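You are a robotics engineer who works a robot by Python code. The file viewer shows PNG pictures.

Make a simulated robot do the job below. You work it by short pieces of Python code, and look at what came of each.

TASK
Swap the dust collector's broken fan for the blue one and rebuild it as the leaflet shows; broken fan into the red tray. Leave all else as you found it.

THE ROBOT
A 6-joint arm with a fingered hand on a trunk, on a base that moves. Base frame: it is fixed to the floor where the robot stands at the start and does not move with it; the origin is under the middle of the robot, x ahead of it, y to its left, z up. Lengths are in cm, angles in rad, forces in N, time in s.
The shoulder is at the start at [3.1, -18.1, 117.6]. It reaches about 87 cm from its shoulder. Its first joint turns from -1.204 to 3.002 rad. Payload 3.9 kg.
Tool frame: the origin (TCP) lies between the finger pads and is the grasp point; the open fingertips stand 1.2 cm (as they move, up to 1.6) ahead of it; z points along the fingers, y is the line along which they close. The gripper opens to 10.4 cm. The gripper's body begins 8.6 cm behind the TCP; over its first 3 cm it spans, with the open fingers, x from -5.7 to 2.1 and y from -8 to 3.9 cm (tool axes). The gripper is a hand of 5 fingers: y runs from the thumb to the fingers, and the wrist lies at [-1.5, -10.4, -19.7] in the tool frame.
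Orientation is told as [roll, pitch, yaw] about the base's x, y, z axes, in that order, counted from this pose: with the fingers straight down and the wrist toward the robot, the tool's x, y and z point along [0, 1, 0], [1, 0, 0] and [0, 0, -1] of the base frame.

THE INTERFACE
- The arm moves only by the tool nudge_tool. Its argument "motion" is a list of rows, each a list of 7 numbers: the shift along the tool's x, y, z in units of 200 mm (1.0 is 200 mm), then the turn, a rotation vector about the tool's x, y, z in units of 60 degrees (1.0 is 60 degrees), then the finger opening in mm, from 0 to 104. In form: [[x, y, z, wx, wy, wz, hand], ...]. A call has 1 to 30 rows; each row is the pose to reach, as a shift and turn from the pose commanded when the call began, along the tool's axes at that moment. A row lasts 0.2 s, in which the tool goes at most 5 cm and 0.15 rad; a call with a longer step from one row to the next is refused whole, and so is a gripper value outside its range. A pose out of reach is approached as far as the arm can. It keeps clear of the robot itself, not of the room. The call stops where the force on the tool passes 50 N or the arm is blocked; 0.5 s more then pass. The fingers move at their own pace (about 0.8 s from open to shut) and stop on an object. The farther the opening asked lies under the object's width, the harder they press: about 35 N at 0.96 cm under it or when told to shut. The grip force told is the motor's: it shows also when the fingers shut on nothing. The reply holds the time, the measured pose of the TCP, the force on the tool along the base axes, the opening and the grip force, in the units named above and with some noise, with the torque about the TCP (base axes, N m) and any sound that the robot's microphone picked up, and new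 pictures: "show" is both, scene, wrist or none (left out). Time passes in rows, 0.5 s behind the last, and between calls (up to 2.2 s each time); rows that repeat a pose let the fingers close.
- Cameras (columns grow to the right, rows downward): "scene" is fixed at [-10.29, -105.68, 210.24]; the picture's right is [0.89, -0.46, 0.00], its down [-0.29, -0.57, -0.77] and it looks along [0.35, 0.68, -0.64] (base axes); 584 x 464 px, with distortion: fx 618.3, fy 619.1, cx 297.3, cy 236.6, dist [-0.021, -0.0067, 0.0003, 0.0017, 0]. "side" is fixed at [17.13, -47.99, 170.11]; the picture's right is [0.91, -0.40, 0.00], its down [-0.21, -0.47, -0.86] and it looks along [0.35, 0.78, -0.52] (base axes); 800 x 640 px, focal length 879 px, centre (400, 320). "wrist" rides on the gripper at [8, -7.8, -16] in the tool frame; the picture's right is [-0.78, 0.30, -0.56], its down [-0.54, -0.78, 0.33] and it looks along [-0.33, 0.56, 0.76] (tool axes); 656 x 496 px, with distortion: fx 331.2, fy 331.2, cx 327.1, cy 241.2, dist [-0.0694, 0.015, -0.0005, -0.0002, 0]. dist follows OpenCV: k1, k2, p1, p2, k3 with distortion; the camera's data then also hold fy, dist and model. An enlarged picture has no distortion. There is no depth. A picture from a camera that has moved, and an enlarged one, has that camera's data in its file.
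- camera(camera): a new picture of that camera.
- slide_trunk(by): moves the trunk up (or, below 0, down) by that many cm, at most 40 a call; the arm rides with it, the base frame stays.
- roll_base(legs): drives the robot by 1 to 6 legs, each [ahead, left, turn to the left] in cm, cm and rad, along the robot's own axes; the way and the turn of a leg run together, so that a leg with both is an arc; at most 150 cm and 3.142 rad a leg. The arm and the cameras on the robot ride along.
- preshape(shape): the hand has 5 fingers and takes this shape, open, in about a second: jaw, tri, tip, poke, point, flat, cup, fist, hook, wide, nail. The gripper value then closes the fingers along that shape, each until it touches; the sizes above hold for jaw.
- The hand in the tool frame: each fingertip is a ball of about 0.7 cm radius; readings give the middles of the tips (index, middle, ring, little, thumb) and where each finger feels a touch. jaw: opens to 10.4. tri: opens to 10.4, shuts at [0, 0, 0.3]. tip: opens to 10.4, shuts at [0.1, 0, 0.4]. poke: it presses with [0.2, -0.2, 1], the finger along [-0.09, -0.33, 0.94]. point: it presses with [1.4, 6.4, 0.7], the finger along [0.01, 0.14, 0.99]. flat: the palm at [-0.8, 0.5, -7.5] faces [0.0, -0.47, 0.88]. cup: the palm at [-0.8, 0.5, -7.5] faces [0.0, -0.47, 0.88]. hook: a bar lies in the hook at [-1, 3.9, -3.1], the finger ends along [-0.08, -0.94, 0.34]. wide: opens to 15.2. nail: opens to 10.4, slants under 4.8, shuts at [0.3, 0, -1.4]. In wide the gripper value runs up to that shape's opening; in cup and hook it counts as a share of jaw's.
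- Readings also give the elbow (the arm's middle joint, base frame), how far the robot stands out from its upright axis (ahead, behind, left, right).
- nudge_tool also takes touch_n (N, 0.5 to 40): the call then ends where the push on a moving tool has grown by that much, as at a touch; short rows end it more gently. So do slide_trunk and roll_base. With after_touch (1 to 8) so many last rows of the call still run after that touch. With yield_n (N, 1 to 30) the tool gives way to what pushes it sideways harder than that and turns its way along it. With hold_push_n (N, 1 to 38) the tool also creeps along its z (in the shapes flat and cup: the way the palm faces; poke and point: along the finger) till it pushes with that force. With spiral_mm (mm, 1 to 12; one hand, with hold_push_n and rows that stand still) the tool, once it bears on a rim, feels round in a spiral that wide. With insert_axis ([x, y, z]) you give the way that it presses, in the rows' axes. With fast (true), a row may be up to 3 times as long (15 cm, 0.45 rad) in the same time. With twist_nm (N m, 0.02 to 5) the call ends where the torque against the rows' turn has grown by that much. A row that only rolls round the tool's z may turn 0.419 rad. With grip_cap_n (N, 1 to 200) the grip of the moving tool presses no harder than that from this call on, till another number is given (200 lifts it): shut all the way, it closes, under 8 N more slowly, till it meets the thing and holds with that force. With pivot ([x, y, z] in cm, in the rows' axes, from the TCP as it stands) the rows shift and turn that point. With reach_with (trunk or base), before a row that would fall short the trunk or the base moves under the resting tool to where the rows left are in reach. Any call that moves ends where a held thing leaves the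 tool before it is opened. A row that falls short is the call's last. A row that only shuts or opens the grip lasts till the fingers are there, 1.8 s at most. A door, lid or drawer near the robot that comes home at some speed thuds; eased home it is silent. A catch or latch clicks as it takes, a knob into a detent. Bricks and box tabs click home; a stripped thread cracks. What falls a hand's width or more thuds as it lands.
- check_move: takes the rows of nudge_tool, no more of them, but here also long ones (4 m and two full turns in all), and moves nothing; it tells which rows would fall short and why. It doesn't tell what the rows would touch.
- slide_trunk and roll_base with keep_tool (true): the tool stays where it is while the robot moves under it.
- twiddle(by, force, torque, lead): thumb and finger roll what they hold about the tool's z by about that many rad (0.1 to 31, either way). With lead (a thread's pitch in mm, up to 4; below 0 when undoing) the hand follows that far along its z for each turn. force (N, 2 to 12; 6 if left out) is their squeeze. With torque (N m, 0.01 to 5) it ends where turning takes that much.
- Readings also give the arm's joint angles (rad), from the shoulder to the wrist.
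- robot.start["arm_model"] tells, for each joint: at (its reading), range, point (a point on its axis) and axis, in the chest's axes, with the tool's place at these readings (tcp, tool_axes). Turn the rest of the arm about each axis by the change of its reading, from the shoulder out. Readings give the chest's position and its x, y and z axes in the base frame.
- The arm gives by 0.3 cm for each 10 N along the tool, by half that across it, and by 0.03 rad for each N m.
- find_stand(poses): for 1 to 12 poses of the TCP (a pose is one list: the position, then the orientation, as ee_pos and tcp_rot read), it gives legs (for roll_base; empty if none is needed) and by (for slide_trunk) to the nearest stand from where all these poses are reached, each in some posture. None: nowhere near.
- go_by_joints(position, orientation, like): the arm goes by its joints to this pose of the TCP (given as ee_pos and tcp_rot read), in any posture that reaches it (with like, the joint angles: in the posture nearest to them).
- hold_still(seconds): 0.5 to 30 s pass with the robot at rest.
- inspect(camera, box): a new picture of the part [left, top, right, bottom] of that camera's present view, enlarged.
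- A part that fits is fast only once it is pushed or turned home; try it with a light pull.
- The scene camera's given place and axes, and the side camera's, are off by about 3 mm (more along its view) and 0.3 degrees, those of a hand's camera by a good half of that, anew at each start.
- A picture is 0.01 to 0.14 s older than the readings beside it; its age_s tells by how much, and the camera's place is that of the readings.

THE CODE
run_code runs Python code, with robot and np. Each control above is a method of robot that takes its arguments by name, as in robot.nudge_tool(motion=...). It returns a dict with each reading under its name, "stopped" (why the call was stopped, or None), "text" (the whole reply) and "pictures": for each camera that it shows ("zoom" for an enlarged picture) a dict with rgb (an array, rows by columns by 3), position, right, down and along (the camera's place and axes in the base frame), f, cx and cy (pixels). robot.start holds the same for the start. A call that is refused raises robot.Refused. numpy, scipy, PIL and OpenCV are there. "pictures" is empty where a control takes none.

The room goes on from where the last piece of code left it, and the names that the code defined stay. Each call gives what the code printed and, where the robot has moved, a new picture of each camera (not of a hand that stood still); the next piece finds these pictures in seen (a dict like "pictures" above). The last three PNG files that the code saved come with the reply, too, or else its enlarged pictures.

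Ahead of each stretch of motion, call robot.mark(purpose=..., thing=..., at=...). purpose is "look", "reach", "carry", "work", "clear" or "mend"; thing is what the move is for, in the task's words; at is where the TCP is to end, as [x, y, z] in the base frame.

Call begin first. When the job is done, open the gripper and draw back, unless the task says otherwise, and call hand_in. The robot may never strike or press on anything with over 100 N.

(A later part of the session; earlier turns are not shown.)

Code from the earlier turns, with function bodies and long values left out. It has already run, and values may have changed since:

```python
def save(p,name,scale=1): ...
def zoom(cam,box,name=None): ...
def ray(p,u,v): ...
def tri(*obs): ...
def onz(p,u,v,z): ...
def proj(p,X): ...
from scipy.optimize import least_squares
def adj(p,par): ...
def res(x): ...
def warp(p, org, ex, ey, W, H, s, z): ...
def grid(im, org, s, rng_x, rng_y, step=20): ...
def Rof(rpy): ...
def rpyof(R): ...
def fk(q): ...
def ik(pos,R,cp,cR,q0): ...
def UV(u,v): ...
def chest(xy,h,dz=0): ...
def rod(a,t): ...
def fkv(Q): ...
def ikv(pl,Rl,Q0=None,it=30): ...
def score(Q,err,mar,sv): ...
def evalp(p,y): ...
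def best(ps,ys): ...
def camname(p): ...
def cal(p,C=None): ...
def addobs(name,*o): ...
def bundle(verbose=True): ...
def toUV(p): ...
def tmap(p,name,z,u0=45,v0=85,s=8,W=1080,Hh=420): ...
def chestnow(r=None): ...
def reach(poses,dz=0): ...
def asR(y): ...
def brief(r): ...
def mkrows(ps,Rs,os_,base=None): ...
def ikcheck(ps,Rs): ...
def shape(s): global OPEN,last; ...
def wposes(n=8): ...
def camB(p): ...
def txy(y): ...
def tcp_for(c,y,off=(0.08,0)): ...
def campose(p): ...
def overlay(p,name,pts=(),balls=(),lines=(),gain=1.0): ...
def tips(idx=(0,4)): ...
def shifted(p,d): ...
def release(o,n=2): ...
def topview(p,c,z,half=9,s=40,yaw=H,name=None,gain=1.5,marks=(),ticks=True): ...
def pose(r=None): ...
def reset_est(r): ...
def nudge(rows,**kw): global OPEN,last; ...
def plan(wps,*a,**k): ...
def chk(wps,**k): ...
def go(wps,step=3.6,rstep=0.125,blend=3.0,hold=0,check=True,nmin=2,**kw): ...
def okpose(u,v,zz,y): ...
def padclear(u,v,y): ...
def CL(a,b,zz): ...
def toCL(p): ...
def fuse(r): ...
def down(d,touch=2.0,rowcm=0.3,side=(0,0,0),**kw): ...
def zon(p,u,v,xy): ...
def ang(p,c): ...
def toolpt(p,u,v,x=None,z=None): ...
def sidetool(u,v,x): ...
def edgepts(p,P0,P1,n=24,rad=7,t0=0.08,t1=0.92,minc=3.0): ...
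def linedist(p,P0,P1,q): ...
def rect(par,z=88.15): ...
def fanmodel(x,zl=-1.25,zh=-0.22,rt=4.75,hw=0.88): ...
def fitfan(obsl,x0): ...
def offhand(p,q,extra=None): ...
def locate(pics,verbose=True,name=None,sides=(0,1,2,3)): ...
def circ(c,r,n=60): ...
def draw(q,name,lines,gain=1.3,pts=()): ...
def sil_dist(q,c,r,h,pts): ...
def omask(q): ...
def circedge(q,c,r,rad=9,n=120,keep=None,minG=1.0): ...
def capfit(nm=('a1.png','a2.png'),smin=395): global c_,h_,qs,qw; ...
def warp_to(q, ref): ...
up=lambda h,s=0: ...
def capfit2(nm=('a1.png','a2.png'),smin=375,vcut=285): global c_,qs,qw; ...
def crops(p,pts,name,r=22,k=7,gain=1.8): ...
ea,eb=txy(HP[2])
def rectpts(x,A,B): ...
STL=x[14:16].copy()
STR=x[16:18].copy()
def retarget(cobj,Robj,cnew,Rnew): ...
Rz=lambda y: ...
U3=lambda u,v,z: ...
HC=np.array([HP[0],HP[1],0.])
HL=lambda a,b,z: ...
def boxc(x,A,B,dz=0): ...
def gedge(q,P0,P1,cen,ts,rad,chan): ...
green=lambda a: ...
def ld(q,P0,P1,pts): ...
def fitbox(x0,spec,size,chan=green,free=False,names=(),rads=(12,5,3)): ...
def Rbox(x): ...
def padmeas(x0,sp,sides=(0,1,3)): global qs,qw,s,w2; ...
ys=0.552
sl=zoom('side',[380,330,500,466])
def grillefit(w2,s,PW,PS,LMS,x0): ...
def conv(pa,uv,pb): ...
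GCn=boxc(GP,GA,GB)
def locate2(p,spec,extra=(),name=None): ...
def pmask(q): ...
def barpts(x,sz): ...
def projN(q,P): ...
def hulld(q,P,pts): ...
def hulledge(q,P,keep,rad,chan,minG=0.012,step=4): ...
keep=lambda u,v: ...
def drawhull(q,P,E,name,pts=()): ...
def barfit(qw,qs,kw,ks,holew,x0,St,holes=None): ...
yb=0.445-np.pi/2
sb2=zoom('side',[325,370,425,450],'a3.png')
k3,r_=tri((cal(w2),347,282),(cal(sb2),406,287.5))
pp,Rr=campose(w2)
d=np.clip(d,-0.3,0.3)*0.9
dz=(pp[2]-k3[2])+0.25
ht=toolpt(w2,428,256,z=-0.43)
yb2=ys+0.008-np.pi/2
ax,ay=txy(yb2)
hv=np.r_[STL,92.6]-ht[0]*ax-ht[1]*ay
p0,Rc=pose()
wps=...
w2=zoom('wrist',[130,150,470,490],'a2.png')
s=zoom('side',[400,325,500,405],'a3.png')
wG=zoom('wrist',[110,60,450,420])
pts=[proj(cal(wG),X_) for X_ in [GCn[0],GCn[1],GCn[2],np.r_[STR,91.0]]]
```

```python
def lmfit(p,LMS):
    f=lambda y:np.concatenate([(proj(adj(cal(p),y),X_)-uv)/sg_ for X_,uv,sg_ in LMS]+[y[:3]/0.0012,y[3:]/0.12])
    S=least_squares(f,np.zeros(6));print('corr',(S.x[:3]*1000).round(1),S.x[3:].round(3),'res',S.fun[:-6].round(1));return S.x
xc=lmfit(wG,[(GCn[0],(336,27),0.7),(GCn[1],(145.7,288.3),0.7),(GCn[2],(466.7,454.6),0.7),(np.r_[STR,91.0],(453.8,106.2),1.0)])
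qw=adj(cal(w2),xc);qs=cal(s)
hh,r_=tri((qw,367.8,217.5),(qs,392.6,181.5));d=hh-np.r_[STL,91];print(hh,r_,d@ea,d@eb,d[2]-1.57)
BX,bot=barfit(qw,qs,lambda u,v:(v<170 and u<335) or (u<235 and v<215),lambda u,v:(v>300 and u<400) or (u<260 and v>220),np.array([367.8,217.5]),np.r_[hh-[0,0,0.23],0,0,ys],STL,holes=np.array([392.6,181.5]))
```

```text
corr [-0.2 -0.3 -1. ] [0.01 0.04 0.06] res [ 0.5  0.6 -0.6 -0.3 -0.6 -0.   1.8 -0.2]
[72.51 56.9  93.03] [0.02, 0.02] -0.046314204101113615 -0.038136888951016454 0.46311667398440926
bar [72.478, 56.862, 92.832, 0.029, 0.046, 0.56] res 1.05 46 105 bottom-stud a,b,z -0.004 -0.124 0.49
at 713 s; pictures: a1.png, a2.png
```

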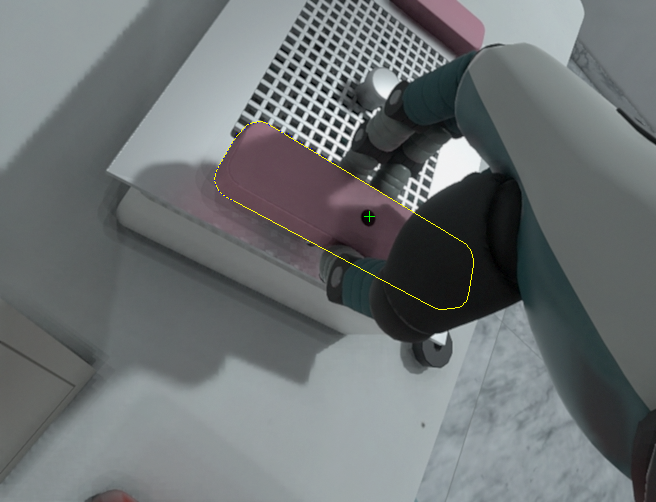

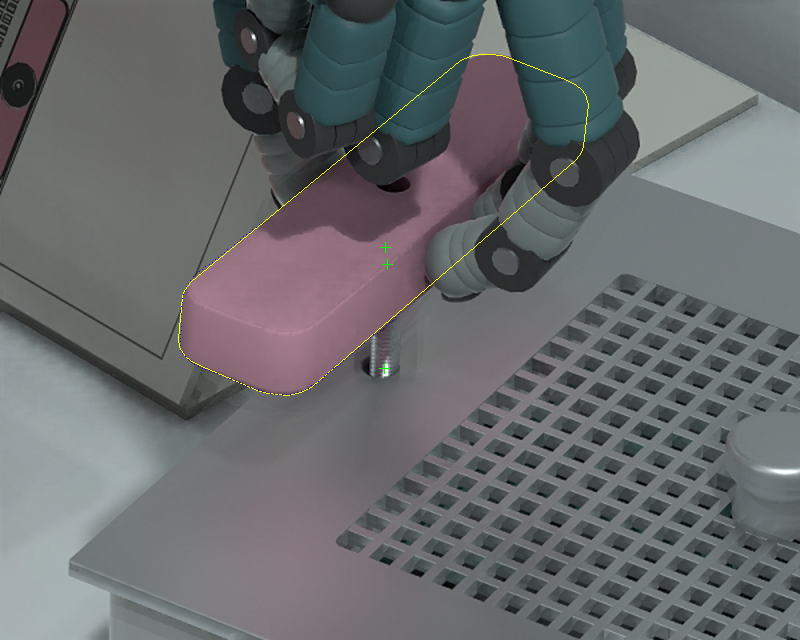

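```python
p0,Rn=pose();pn=p0+0.03*ea+0.06*eb
ps=[pn]+[pn-[0,0,d] for d in (0.15,0.3,0.42,0.54,0.66,0.78,0.92,1.1,1.35,1.65,1.95,2.25,2.55,2.75,2.9,3.05,3.2,3.35)]
nudge(mkrows(ps,[Rn]*len(ps),[15]*len(ps)),touch_n=1.7)
w2=zoom('wrist',[130,150,470,490],'a2.png')
s=zoom('side',[400,325,500,405],'a3.png')
```

```text
t 714.9 pos [72.82, 56.97, 91.94] rot [-0.002, -0.001, -1.019] F [-0.4, 1.5, -1.1] T [-0.02, 0.02, -0.04] open 2.72 grip 9.8 stopped stopped in row 7: the force on the tool changed by as much as was asked; the commanded pose now lies on the row's line, as far along as the tool got
   | touch: [[0.8, 1.47, 0.44], [-0.91, 1.42, 0.29], -, -, [0.04, -1.42, 0.22]]
   | joints allow a turn about the tool's z of: [1.047, -3.491]
   | stopped in row 7: the force on the tool changed by as much as was asked; the commanded pose now lies on the row's line, as far along as the tool got
   est [72.76 56.98 91.94] [-0.002, -0.001, -1.018]
at 715 s; pictures: scene, wrist, side, a2.png, a3.png
```

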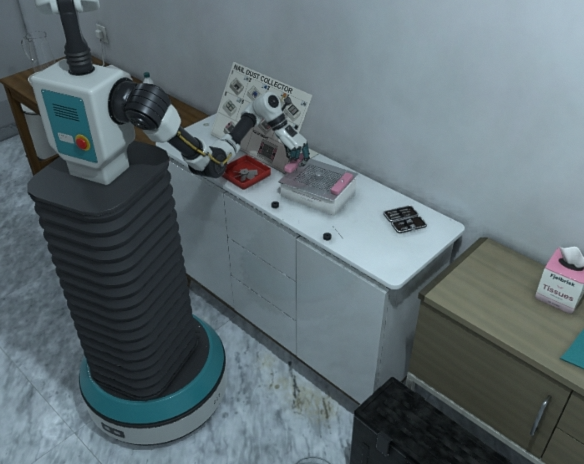

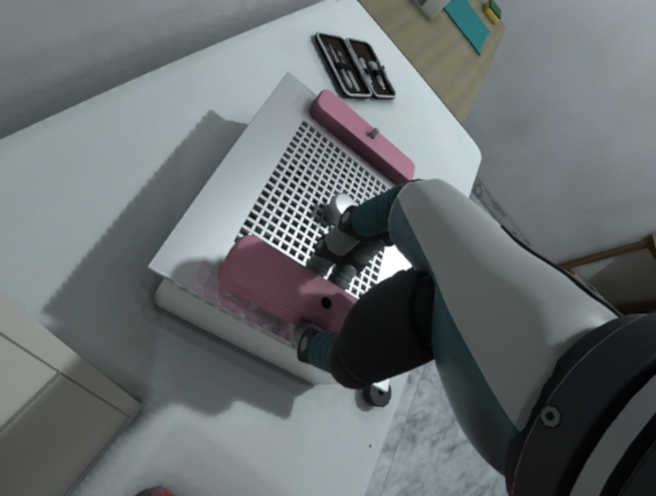

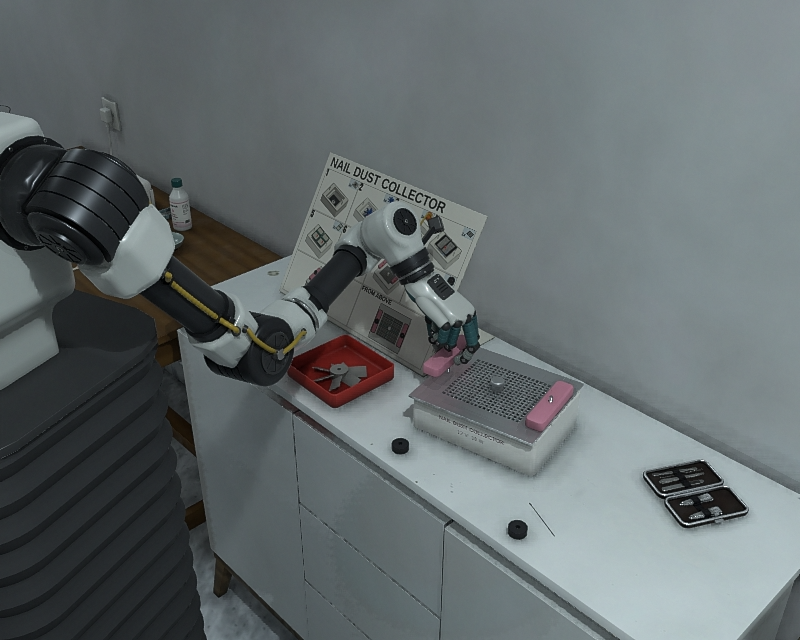

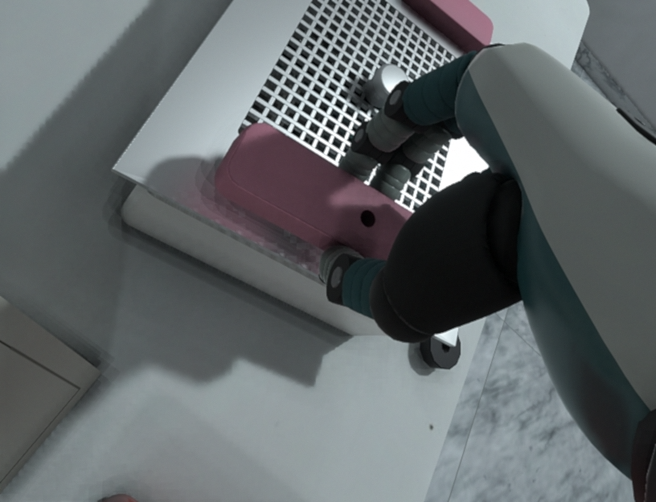

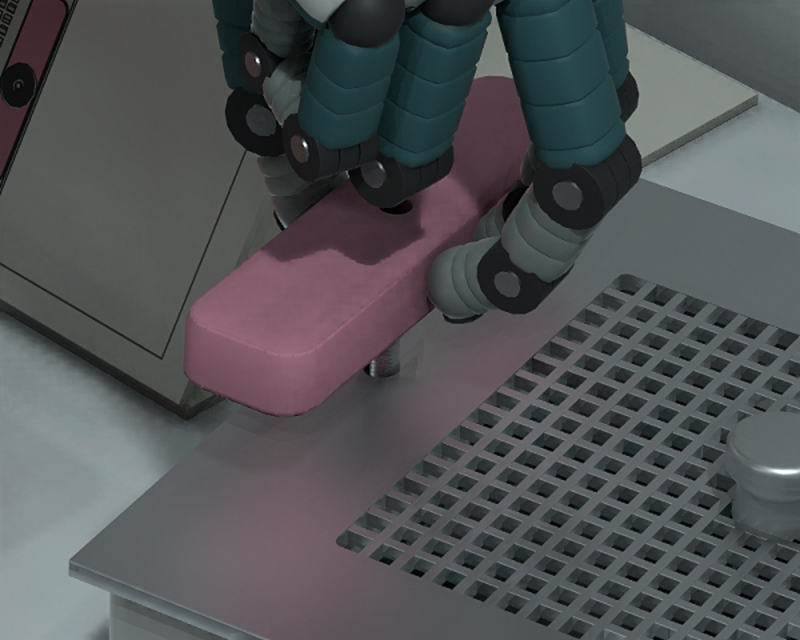

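```python
wG=zoom('wrist',[110,60,450,420])
pts=[proj(cal(wG),X_) for X_ in [GCn[0],GCn[1],GCn[2],np.r_[STR,91.0]]];print(pts)
crops(wG,pts,'a1.png',gain=1.3);crops(s,[(395.5,204.5)],'a2.png',gain=1.5);crops(w2,[(368,218)],'a3.png',gain=1.5)
```

```text
[array([339.75,  22.2 ]), array([144.57, 287.72]), array([472.52, 458.15]), array([460.97, 102.55])]
at 715 s; pictures: a1.png, a2.png, a3.png
```

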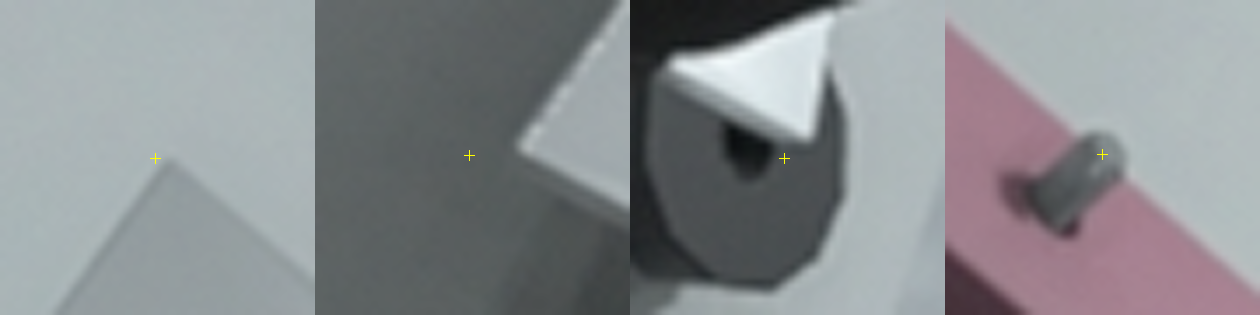

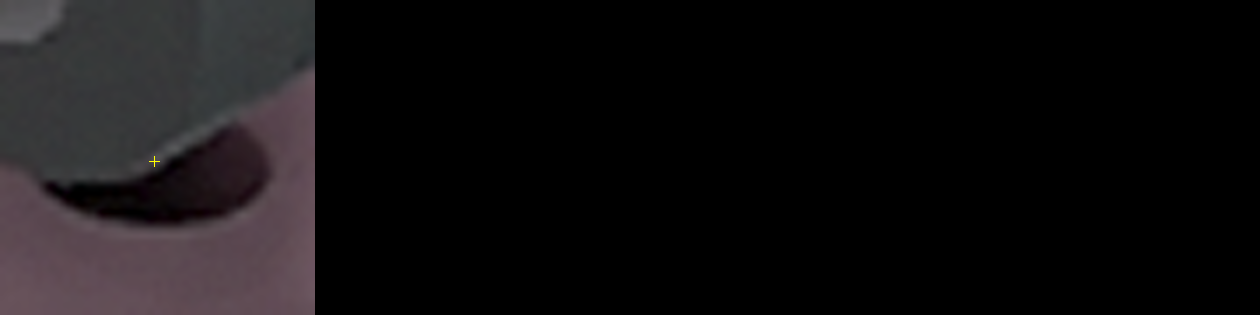

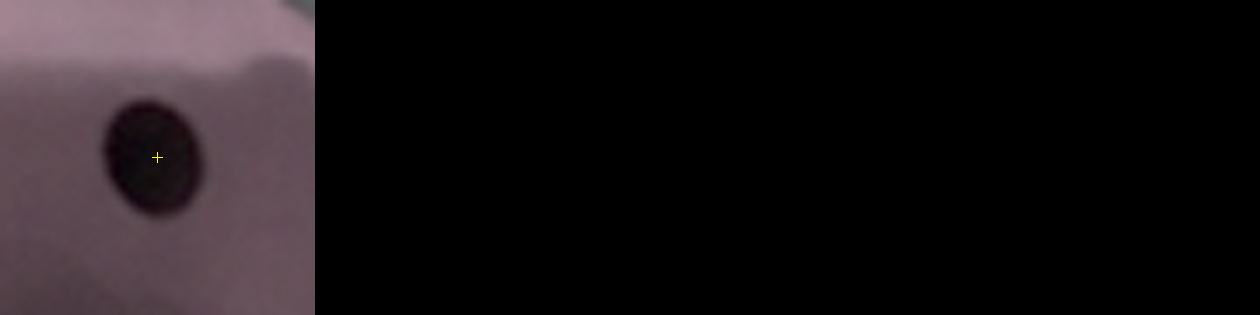

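```python
xc=lmfit(wG,[(GCn[0],(341.8,22.1),0.7),(GCn[1],(151.5,286.8),0.7),(GCn[2],(476.4,455.7),0.7),(np.r_[STR,91.0],(461.5,102.2),1.0)])
qw=adj(cal(w2),xc);qs=cal(s)
hh,r_=tri((qw,367.5,218.1),(qs,394.8,203.6));d=hh-np.r_[STL,91];print(hh,r_,d@ea,d@eb,d[2]-1.57)
```

```text
corr [ 0.2 -0.6 -1.3] [ 0.05  0.22 -0.02] res [ 0.8  0.4 -0.8 -0.4 -1.   0.3  1.6  0.1]
[72.63 56.99 92.42] [0.01, 0.01] -0.03579833581708682 0.11340030117561425 -0.15287407842192358
at 715 s; pictures: none, as the robot has not moved
```

```python
p0,Rn=pose();pn=p0+0.04*ea-0.09*eb
ps=[pn,pn]+[pn-[0,0,d] for d in (0.12,0.25,0.42,0.62,0.85,1.15,1.45,1.75,2.0,2.2,2.35,2.5,2.65,2.8)]
nudge(mkrows(ps,[Rn]*len(ps),[15]*len(ps)),touch_n=2.5)
w2=zoom('wrist',[130,150,470,490],'a2.png')
s=zoom('side',[400,325,500,405],'a3.png')
```

```text
t 716.5 pos [72.64, 56.84, 91.74] rot [-0.003, 0.002, -1.01] F [0.5, 1.5, -0.5] T [0.03, -0.02, -0.01] open 2.66 grip 10.2 stopped stopped in row 6: the force on the tool changed by as much as was asked; the commanded pose now lies on the row's line, as far along as the tool got
   | touch: [[0.86, 1.5, 0.42], [-0.89, 1.34, 0.33], -, -, [0.06, -1.4, 0.29]]
   | joints allow a turn about the tool's z of: [0.698, -3.491]
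   | stopped in row 6: the force on the tool changed by as much as was asked; the commanded pose now lies on the row's line, as far along as the tool got
   est [72.65 56.88 91.74] [-0.002, 0.001, -1.014]
at 717 s; pictures: scene, wrist, side, a2.png, a3.png
```

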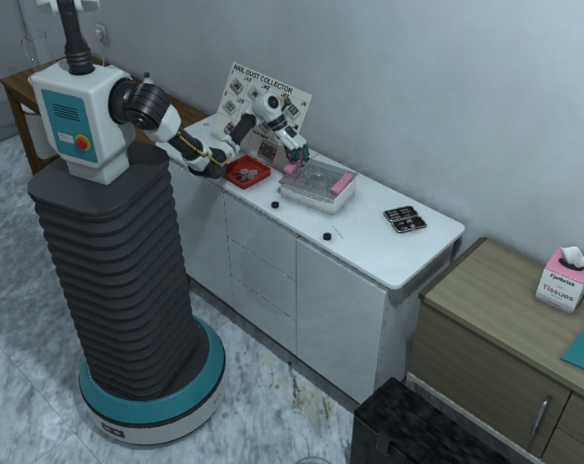

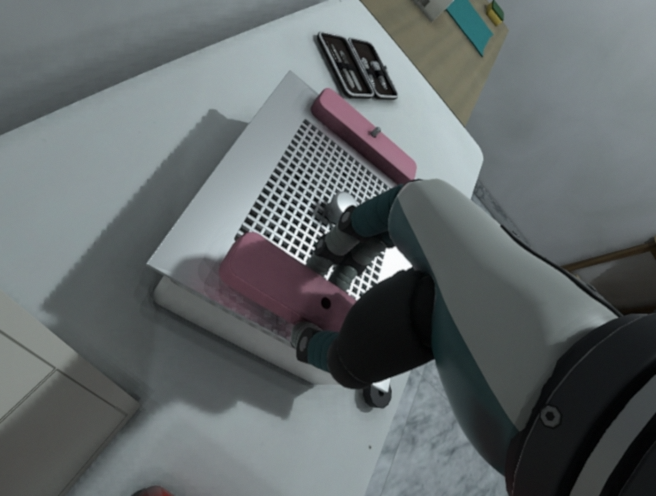

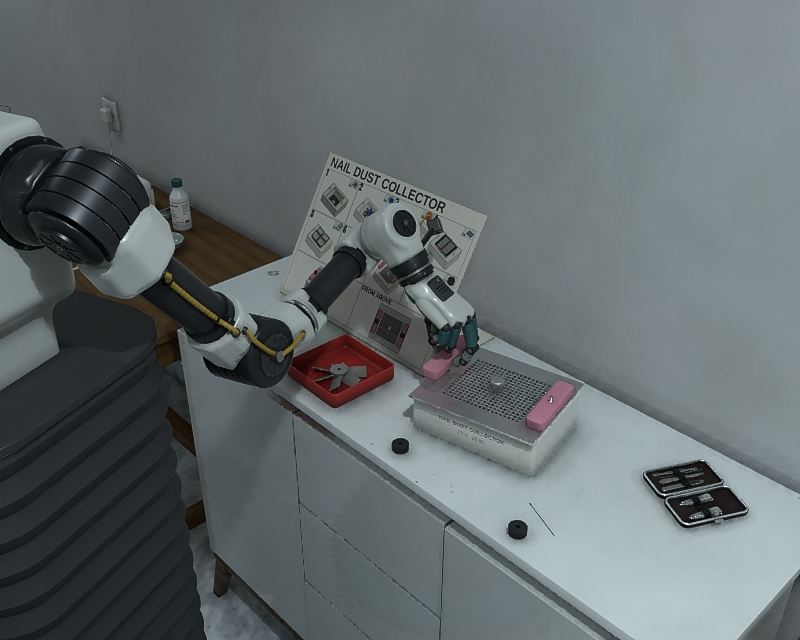

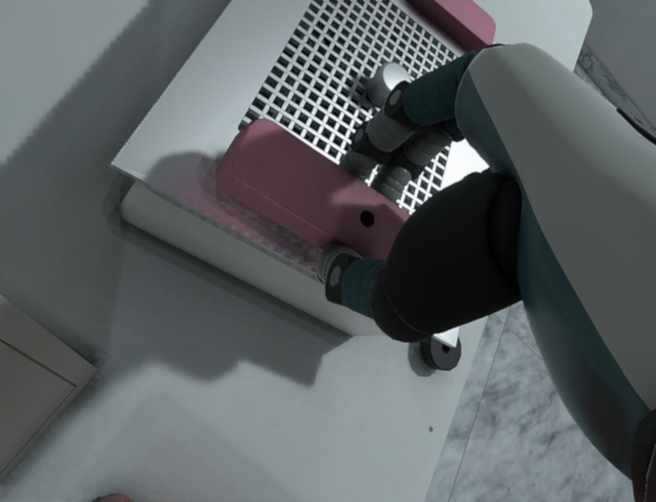

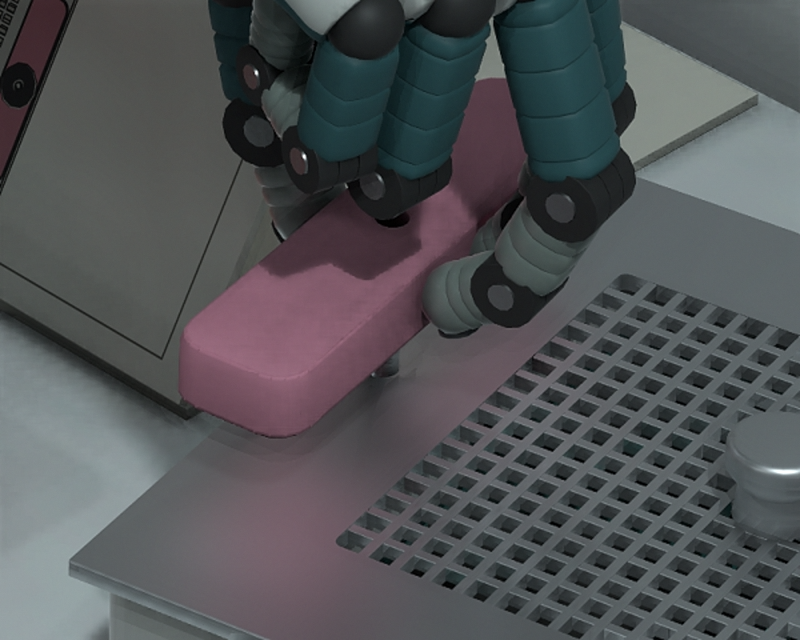

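```python
last=robot.hold_still(seconds=0.8);brief(last)
F=np.array(last['mean force'] if 'mean force' in last else last['wrist_force']);print(F,F@ea,F@eb,[k for k in last.keys()])
wG=zoom('wrist',[110,60,450,420])
pts=[proj(cal(wG),X_) for X_ in [GCn[0],GCn[1],GCn[2],np.r_[STR,91.0]]];print(pts)
crops(wG,pts,'a1.png',gain=1.3);crops(s,[(392,217)],'a2.png',gain=1.5);crops(w2,[(367,218)],'a3.png',gain=1.5)
```

```text
t 717.3 pos [72.64, 56.83, 91.75] rot [-0.003, 0.002, -1.01] F [0.8, 1.7, -1.0] T [0.01, -0.02, 0.0] open 2.66 grip 9.6 stopped None
   | mean force: [0.99, 2.33, -1.13]
   | touch: [[0.9, 1.52, 0.37], [-0.95, 1.4, 0.31], -, -, [0.07, -1.51, 0.34]]
[ 0.99  2.33 -1.13] 1.4699630731765188 2.0611182798416605 ['stopped', 'text', 't', 'ee_pos', 'tcp_rot', 'wrist_force', 'mean force', 'wrist_torque', 'opening', 'grip_force', 'shape', 'fingertips', 'touch', 'joint angles', 'elbow', 'trunk travel left (down, up)', 'robot x, y, heading', 'stands out', 'chest position', 'chest axes', 'pictures']
[array([345.79,  19.33]), array([149.48, 281.94]), array([476.97, 457.37]), array([466.83, 100.39])]
at 717 s; pictures: scene, wrist, side, a1.png, a2.png, a3.png
```

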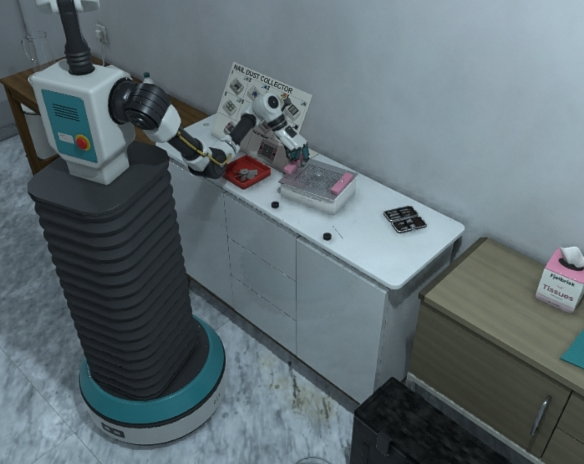

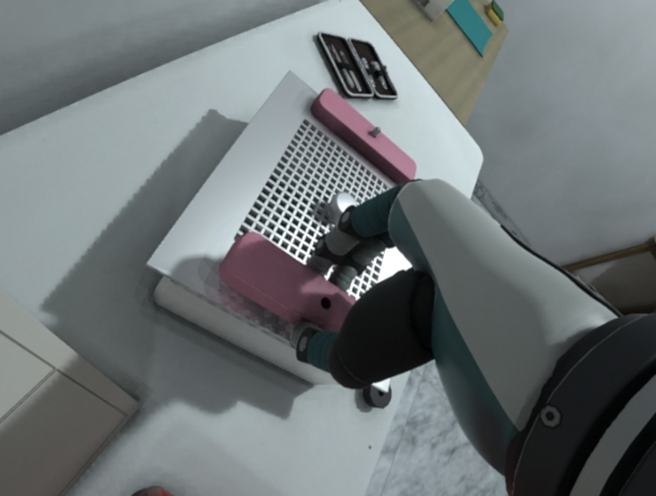

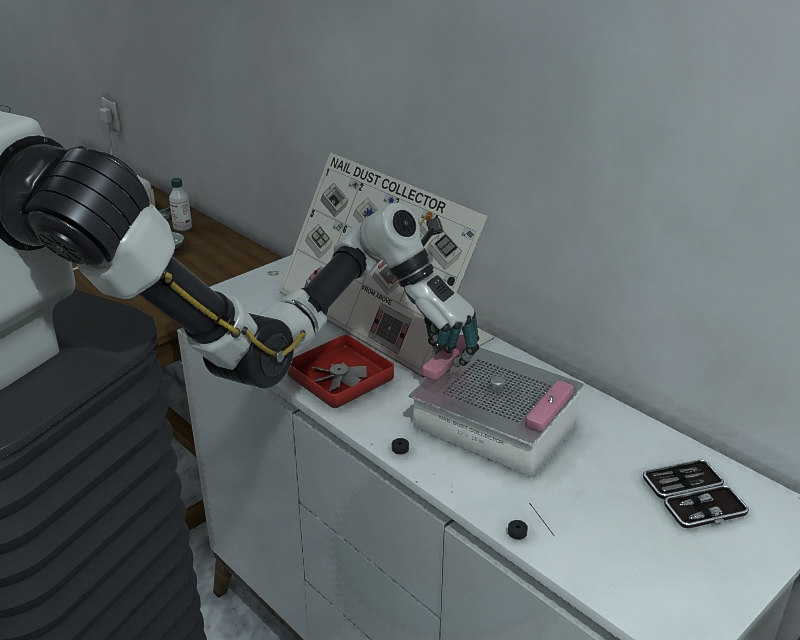

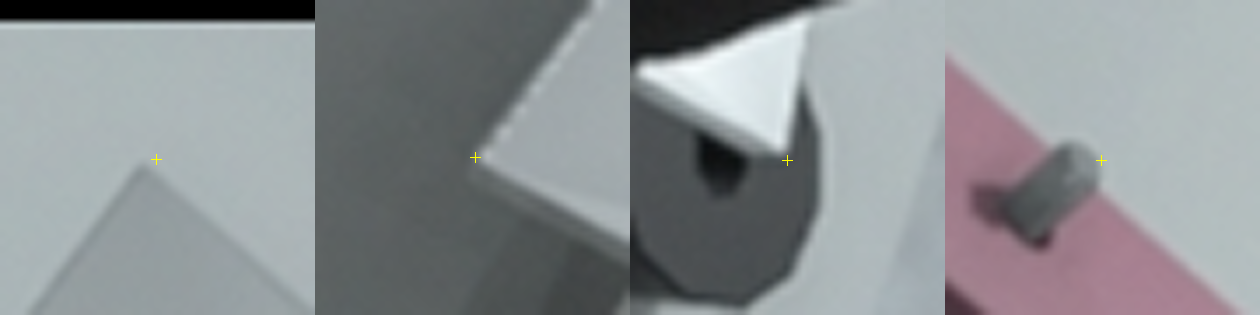

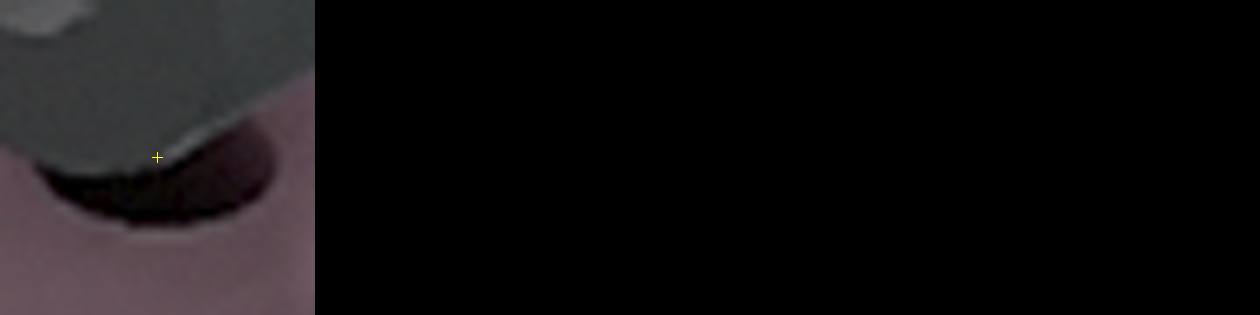

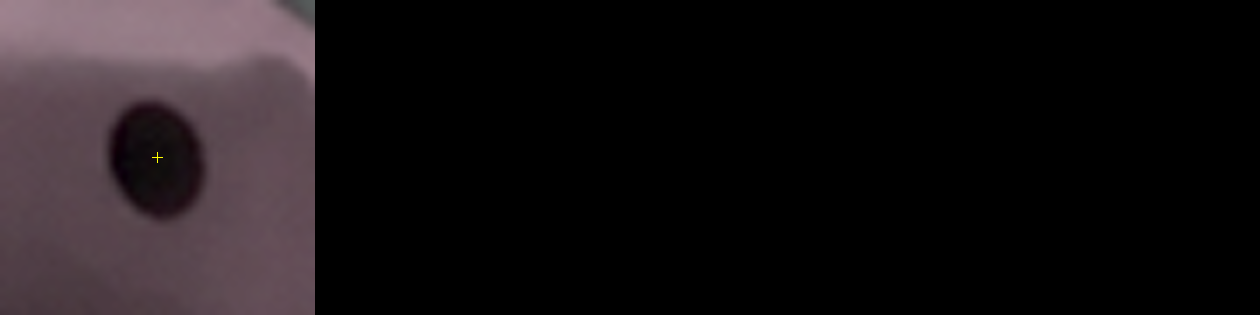

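```python
p0,Rn=pose();pn=p0+np.array([0.055,0.135,0])
ps=[pn,pn]+[pn-[0,0,d] for d in (0.15,0.35,0.6,0.9,1.2,1.5,1.75,1.95,2.1,2.25,2.4,2.55)]
nudge(mkrows(ps,[Rn]*len(ps),[15]*len(ps)),touch_n=3.0)
w2=zoom('wrist',[130,150,470,490],'a2.png')
s=zoom('side',[400,325,500,405],'a3.png')
```

```text
t 720.8 pos [72.69, 57.09, 89.6] rot [-0.003, 0.0, -1.01] F [0.9, -1.2, 0.7] T [-0.03, -0.02, -0.01] open 2.68 grip 10.1 stopped stopped in row 14: the force on the tool changed by as much as was asked; the commanded pose now lies on the row's line, as far along as the tool got
   | touch: [[0.89, 1.51, 0.47], [-0.91, 1.49, 0.36], -, -, [0.04, -1.51, 0.37]]
   | joints allow a turn about the tool's z of: [1.047, -3.316]
   | stopped in row 14: the force on the tool changed by as much as was asked; the commanded pose now lies on the row's line, as far along as the tool got
   est [72.69 57.07 89.6 ] [-0.003, 0.0, -1.012]
at 721 s; pictures: scene, wrist, side, a2.png, a3.png
```

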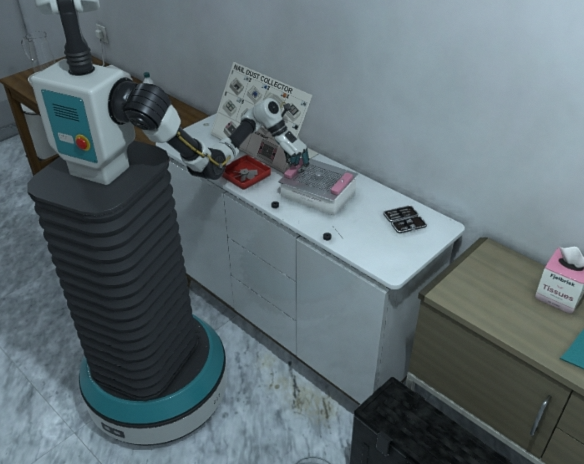

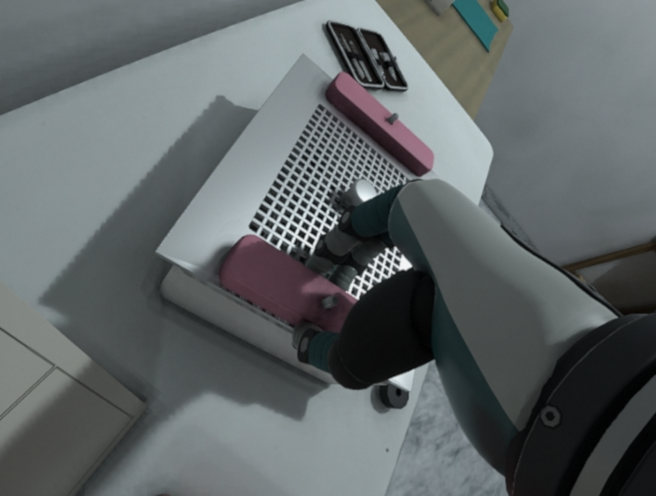

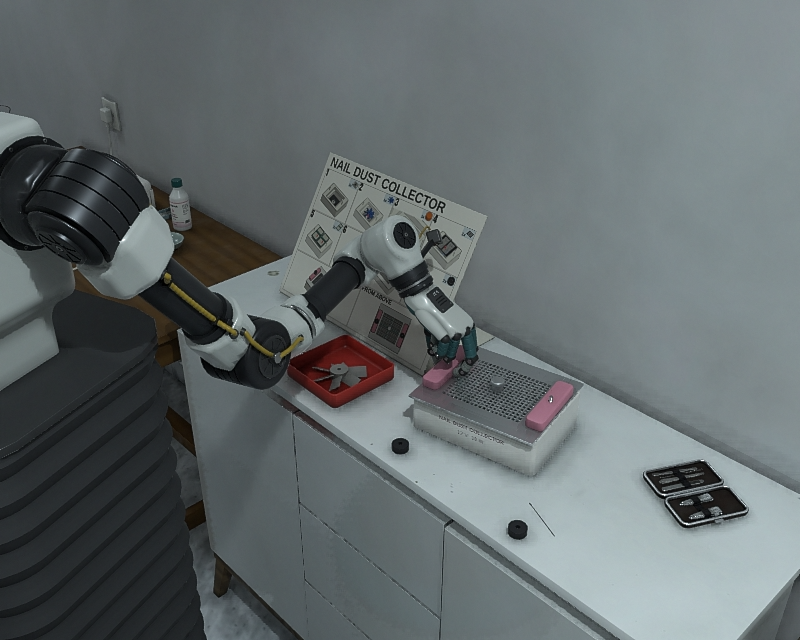

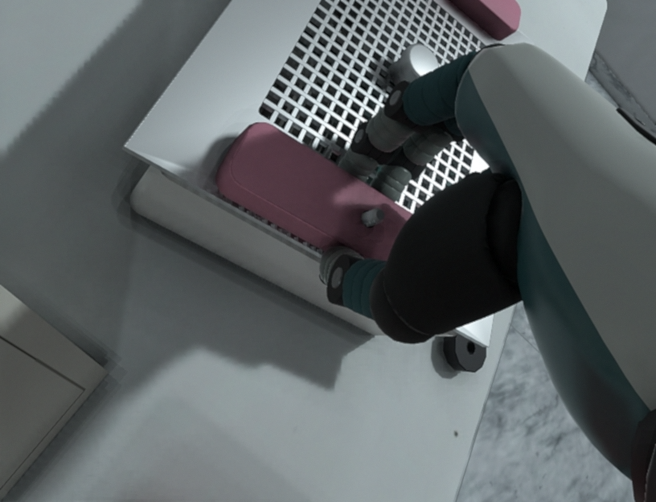

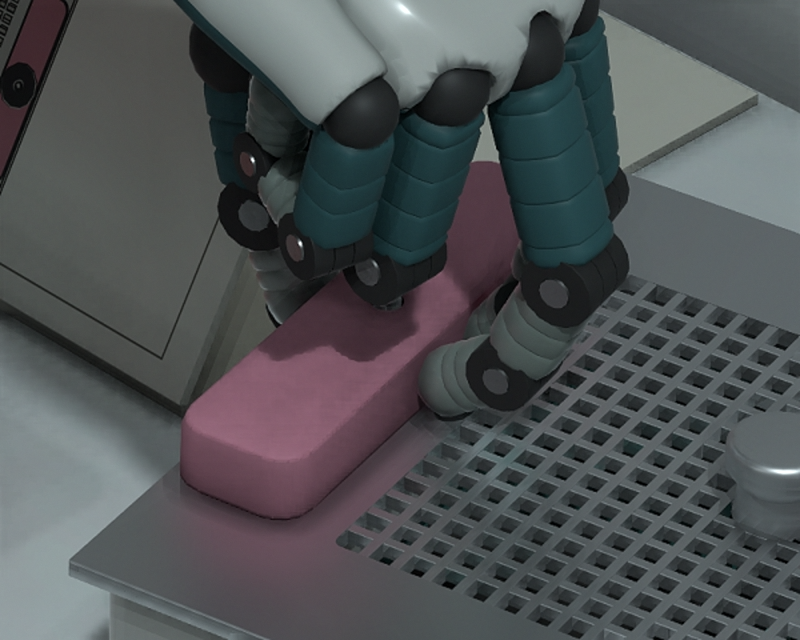

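```python
robot.mark(purpose='clear',thing='left pink bar',at=[72.6,57.0,92.8])
p0,Rc=pose()
nudge(mkrows([p0+[0,0,0.08]]*2,[Rc]*2,[41,41]))
nL=onz(cal(sl),213.5,533,82.3);print(nL,(nL-HC)@ea,(nL-HC)@eb)
yn=-0.95;gn=np.r_[nL[:2],0]
robot.mark(purpose='reach',thing='left thumb nut',at=[float(gn[0]),float(gn[1]),82.4])
p0,Rc=pose()
wps=[(p0+[0,0,2.4],-1.01,41),(HL(9,-5,92.6),-1.0,41),(HL(9.2,-12,91.0),-0.97,41),(gn+[0,0,87.0],yn,41)]
print(chk(wps,step=2.8,blend=2.0)['text'])
go(wps,step=2.8,blend=2.0)
shape('tip')
go([(gn+[0,0,84.6],yn,42)],step=0.8,hold=1)
w2=zoom('wrist',[250,240,390,360],'a2.png')
s=zoom('side',[365,415,435,471],'a3.png')
s1=zoom('side',[405,315,595,467],'a1.png')
```

```text
t 722.3 pos [72.64, 57.08, 89.61] rot [-0.003, 0.002, -1.01] F [-0.3, 0.1, 0.5] T [0.0, 0.01, 0.02] open 4.2 grip 0.0 stopped None
   | joints allow a turn about the tool's z of: [1.047, -3.316]
   est [72.66 57.08 89.63] [-0.003, 0.001, -1.011]
[60.92 50.11 82.3 ] 9.405929058534129 -13.43853339950752
every row is in reach
fingertips at the last pose, as now bent (base frame): [[63.1, 48.4, 86.5], [61.8, 47.3, 86.5], [58.3, 49.3, 92.5], [57.4, 48.6, 93.1], [59.1, 52.4, 86.6]]
t 724.4 pos [60.59, 50.04, 86.93] rot [0.005, 0.0, -0.954] F [0.6, 0.7, 0.7] T [-0.03, -0.01, -0.04] open 4.25 grip 0.1 stopped None
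   | joints allow a turn about the tool's z of: [0.349, -3.491]
   est [60.67 50.06 86.95] [0.003, -0.0, -0.952]
t 725.3 pos [60.58, 50.0, 86.94] rot [0.003, 0.0, -0.954] F [0.3, 1.3, 0.5] T [0.01, -0.01, 0.0] open 9.1 grip 0.1 stopped None
[[0.12, 5.93, 0.19], [-0.93, -0.31, -4.38], [-2.46, -0.66, -5.52], [-3.61, -0.83, -6.19], [0.02, -5.92, 0.21]]
t 727.1 pos [60.94, 50.02, 84.51] rot [0.005, 0.0, -0.954] F [-0.7, -0.7, 0.5] T [0.02, 0.01, 0.05] open 4.23 grip 0.0 stopped None
   | joints allow a turn about the tool's z of: [0.524, -3.665]
   est [60.93 50.05 84.54] [0.003, -0.0, -0.952]
at 727 s; pictures: scene, wrist, side, a2.png, a3.png, a1.png
```

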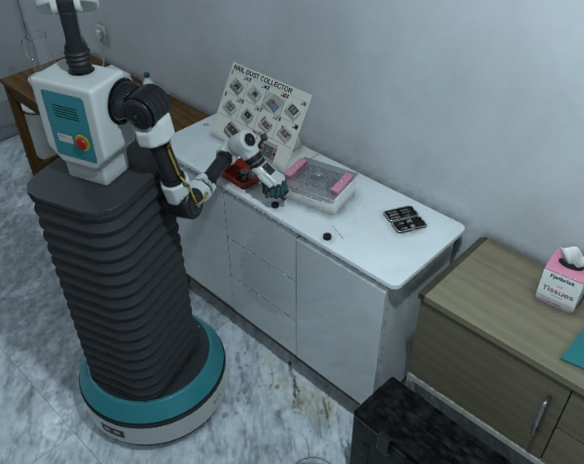

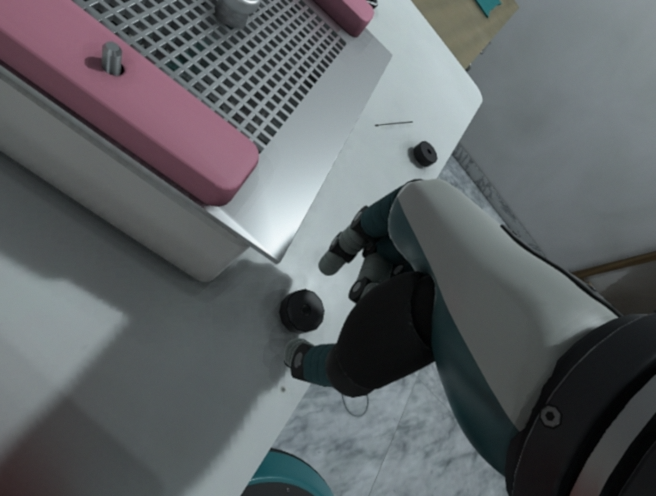

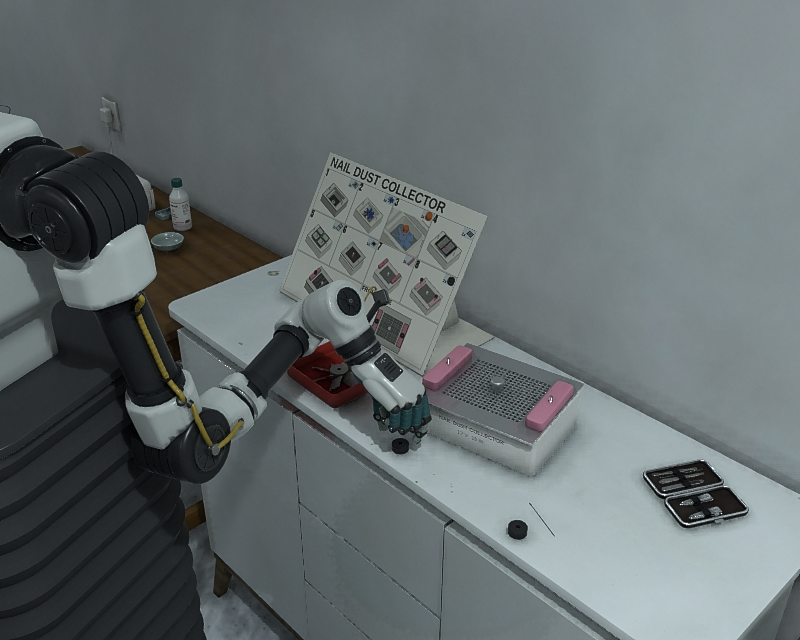

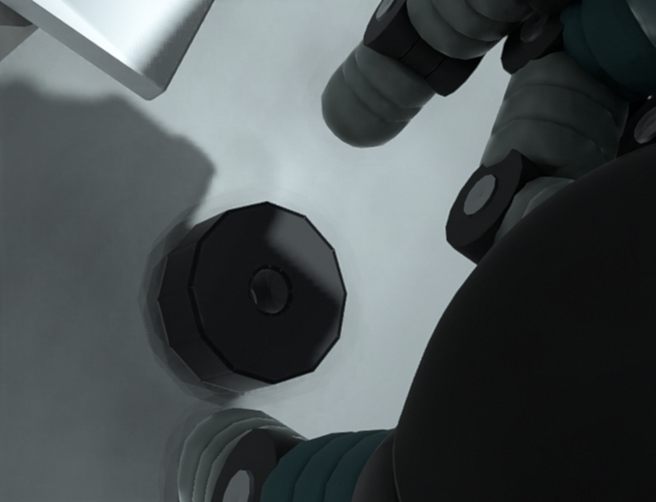

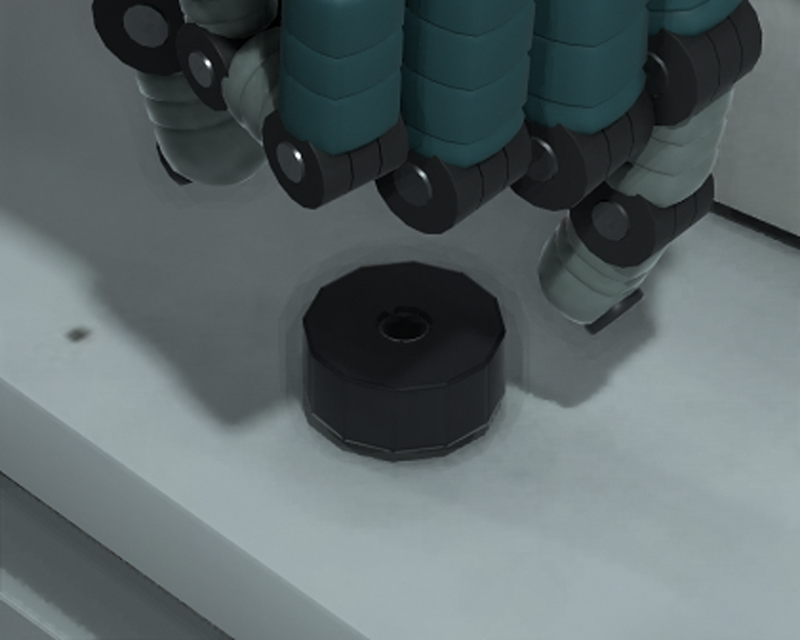

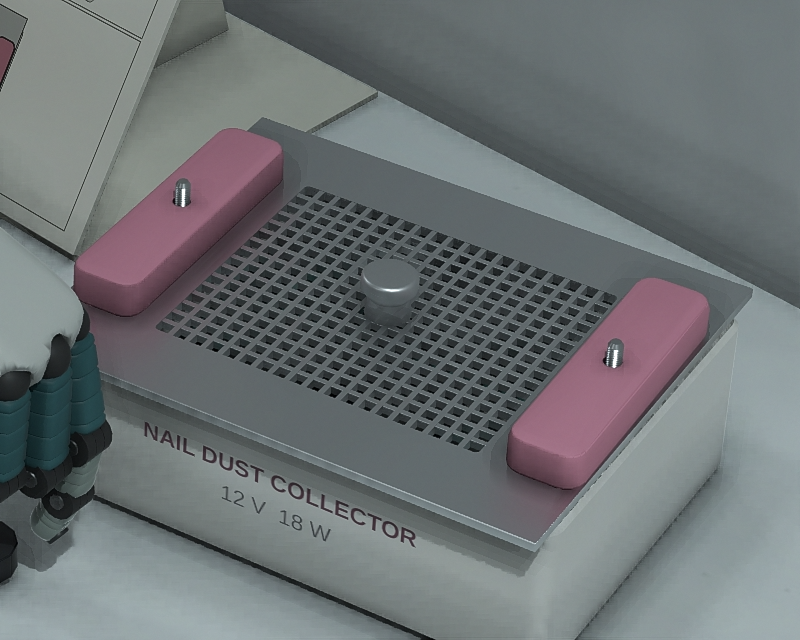

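```python
k3,r_=tri((cal(w2),271,290),(cal(s),404,324));pp,Rr=campose(w2);print(k3,r_,Rr.T@(k3-pp),last['fingertips'])
V=np.array([onz(cal(w2),*uv,k3[2]) for uv in [(268,202),(306,214),(335,248),(347,293),(339,339),(314,372),(275,383),(236,370),(204,334),(191,287),(199,241),(228,210)]])
c=V.mean(0);an=np.arctan2(*(V-c)[:,1::-1].T);ph=np.angle(np.mean(np.exp(12j*an)))/12
print(c,np.linalg.norm((V-c)[:,:2],axis=1).mean(),'flat normals',[round(ph+np.pi/12+k*np.pi/6,3) for k in range(-4,1)])
```

```text
[60.79 49.86 82.51] [0.01, 0.01] [-0.18  0.15  2.2 ] [[0.03, 2.78, 0.48], [-0.83, -0.46, -4.72], [-2.46, -0.66, -5.52], [-3.61, -0.83, -6.19], [0.01, -2.96, 0.23]]
[60.77 49.86 82.51] 1.3823211108253022 flat normals [np.float64(-1.819), np.float64(-1.295), np.float64(-0.771), np.float64(-0.248), np.float64(0.276)]
at 727 s; pictures: none, as the robot has not moved
```

```python
yn=-0.771;ax,ay=txy(yn)
p0,Rc=pose()
d=np.r_[(c-pp)[:2],0]-0.03*ax+0.06*ay
dz=pp[2]-(82.51+0.03)
tg=p0+d-[0,0,dz]
ps=[p0+d*min(1,(i+1)/3)-[0,0,dz*(i+1)/6] for i in range(6)]
Rs=[Rof([0,0,-0.952+(yn+0.952)*min(1,(i+1)/3)]) for i in range(6)]
nudge(mkrows(ps,Rs,[42,42,41,40,39,38]),touch_n=2.0)
p0,Rc=pose()
nudge(mkrows([p0]*3,[Rc]*3,[15,15,15]),grip_cap_n=7)
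print(last['fingertips'])
w2=zoom('wrist',[250,240,390,360],'a2.png')
s=zoom('side',[365,415,435,471],'a3.png')
```

```text
t 728.7 pos [60.94, 49.66, 82.4] rot [-0.005, 0.001, -0.774] F [-0.4, -0.1, 0.2] T [-0.02, -0.04, -0.01] open 3.95 grip 0.2 stopped None
   | joints allow a turn about the tool's z of: [0.873, -3.491]
   est [60.92 49.69 82.39] [-0.003, 0.001, -0.773]
t 730.2 pos [60.94, 49.66, 82.41] rot [-0.005, 0.001, -0.774] F [0.6, 0.9, 0.2] T [-0.01, 0.01, -0.02] open 2.36 grip 6.9 stopped None
   | mean force: [-0.18, 0.1, -0.12]
   | touch: [[0.0, 1.39, 0.38], -, -, -, [-0.02, -1.35, 0.32]]
   | joints allow a turn about the tool's z of: [0.873, -3.491]
   est [60.92 49.69 82.39] [-0.003, 0.001, -0.773]
[[-0.01, 1.82, 0.5], [-0.81, -0.35, -5.52], [-2.51, -0.62, -6.26], [-3.57, -0.67, -6.75], [-0.01, -1.95, 0.27]]
at 730 s; pictures: scene, wrist, side, a2.png, a3.png
```

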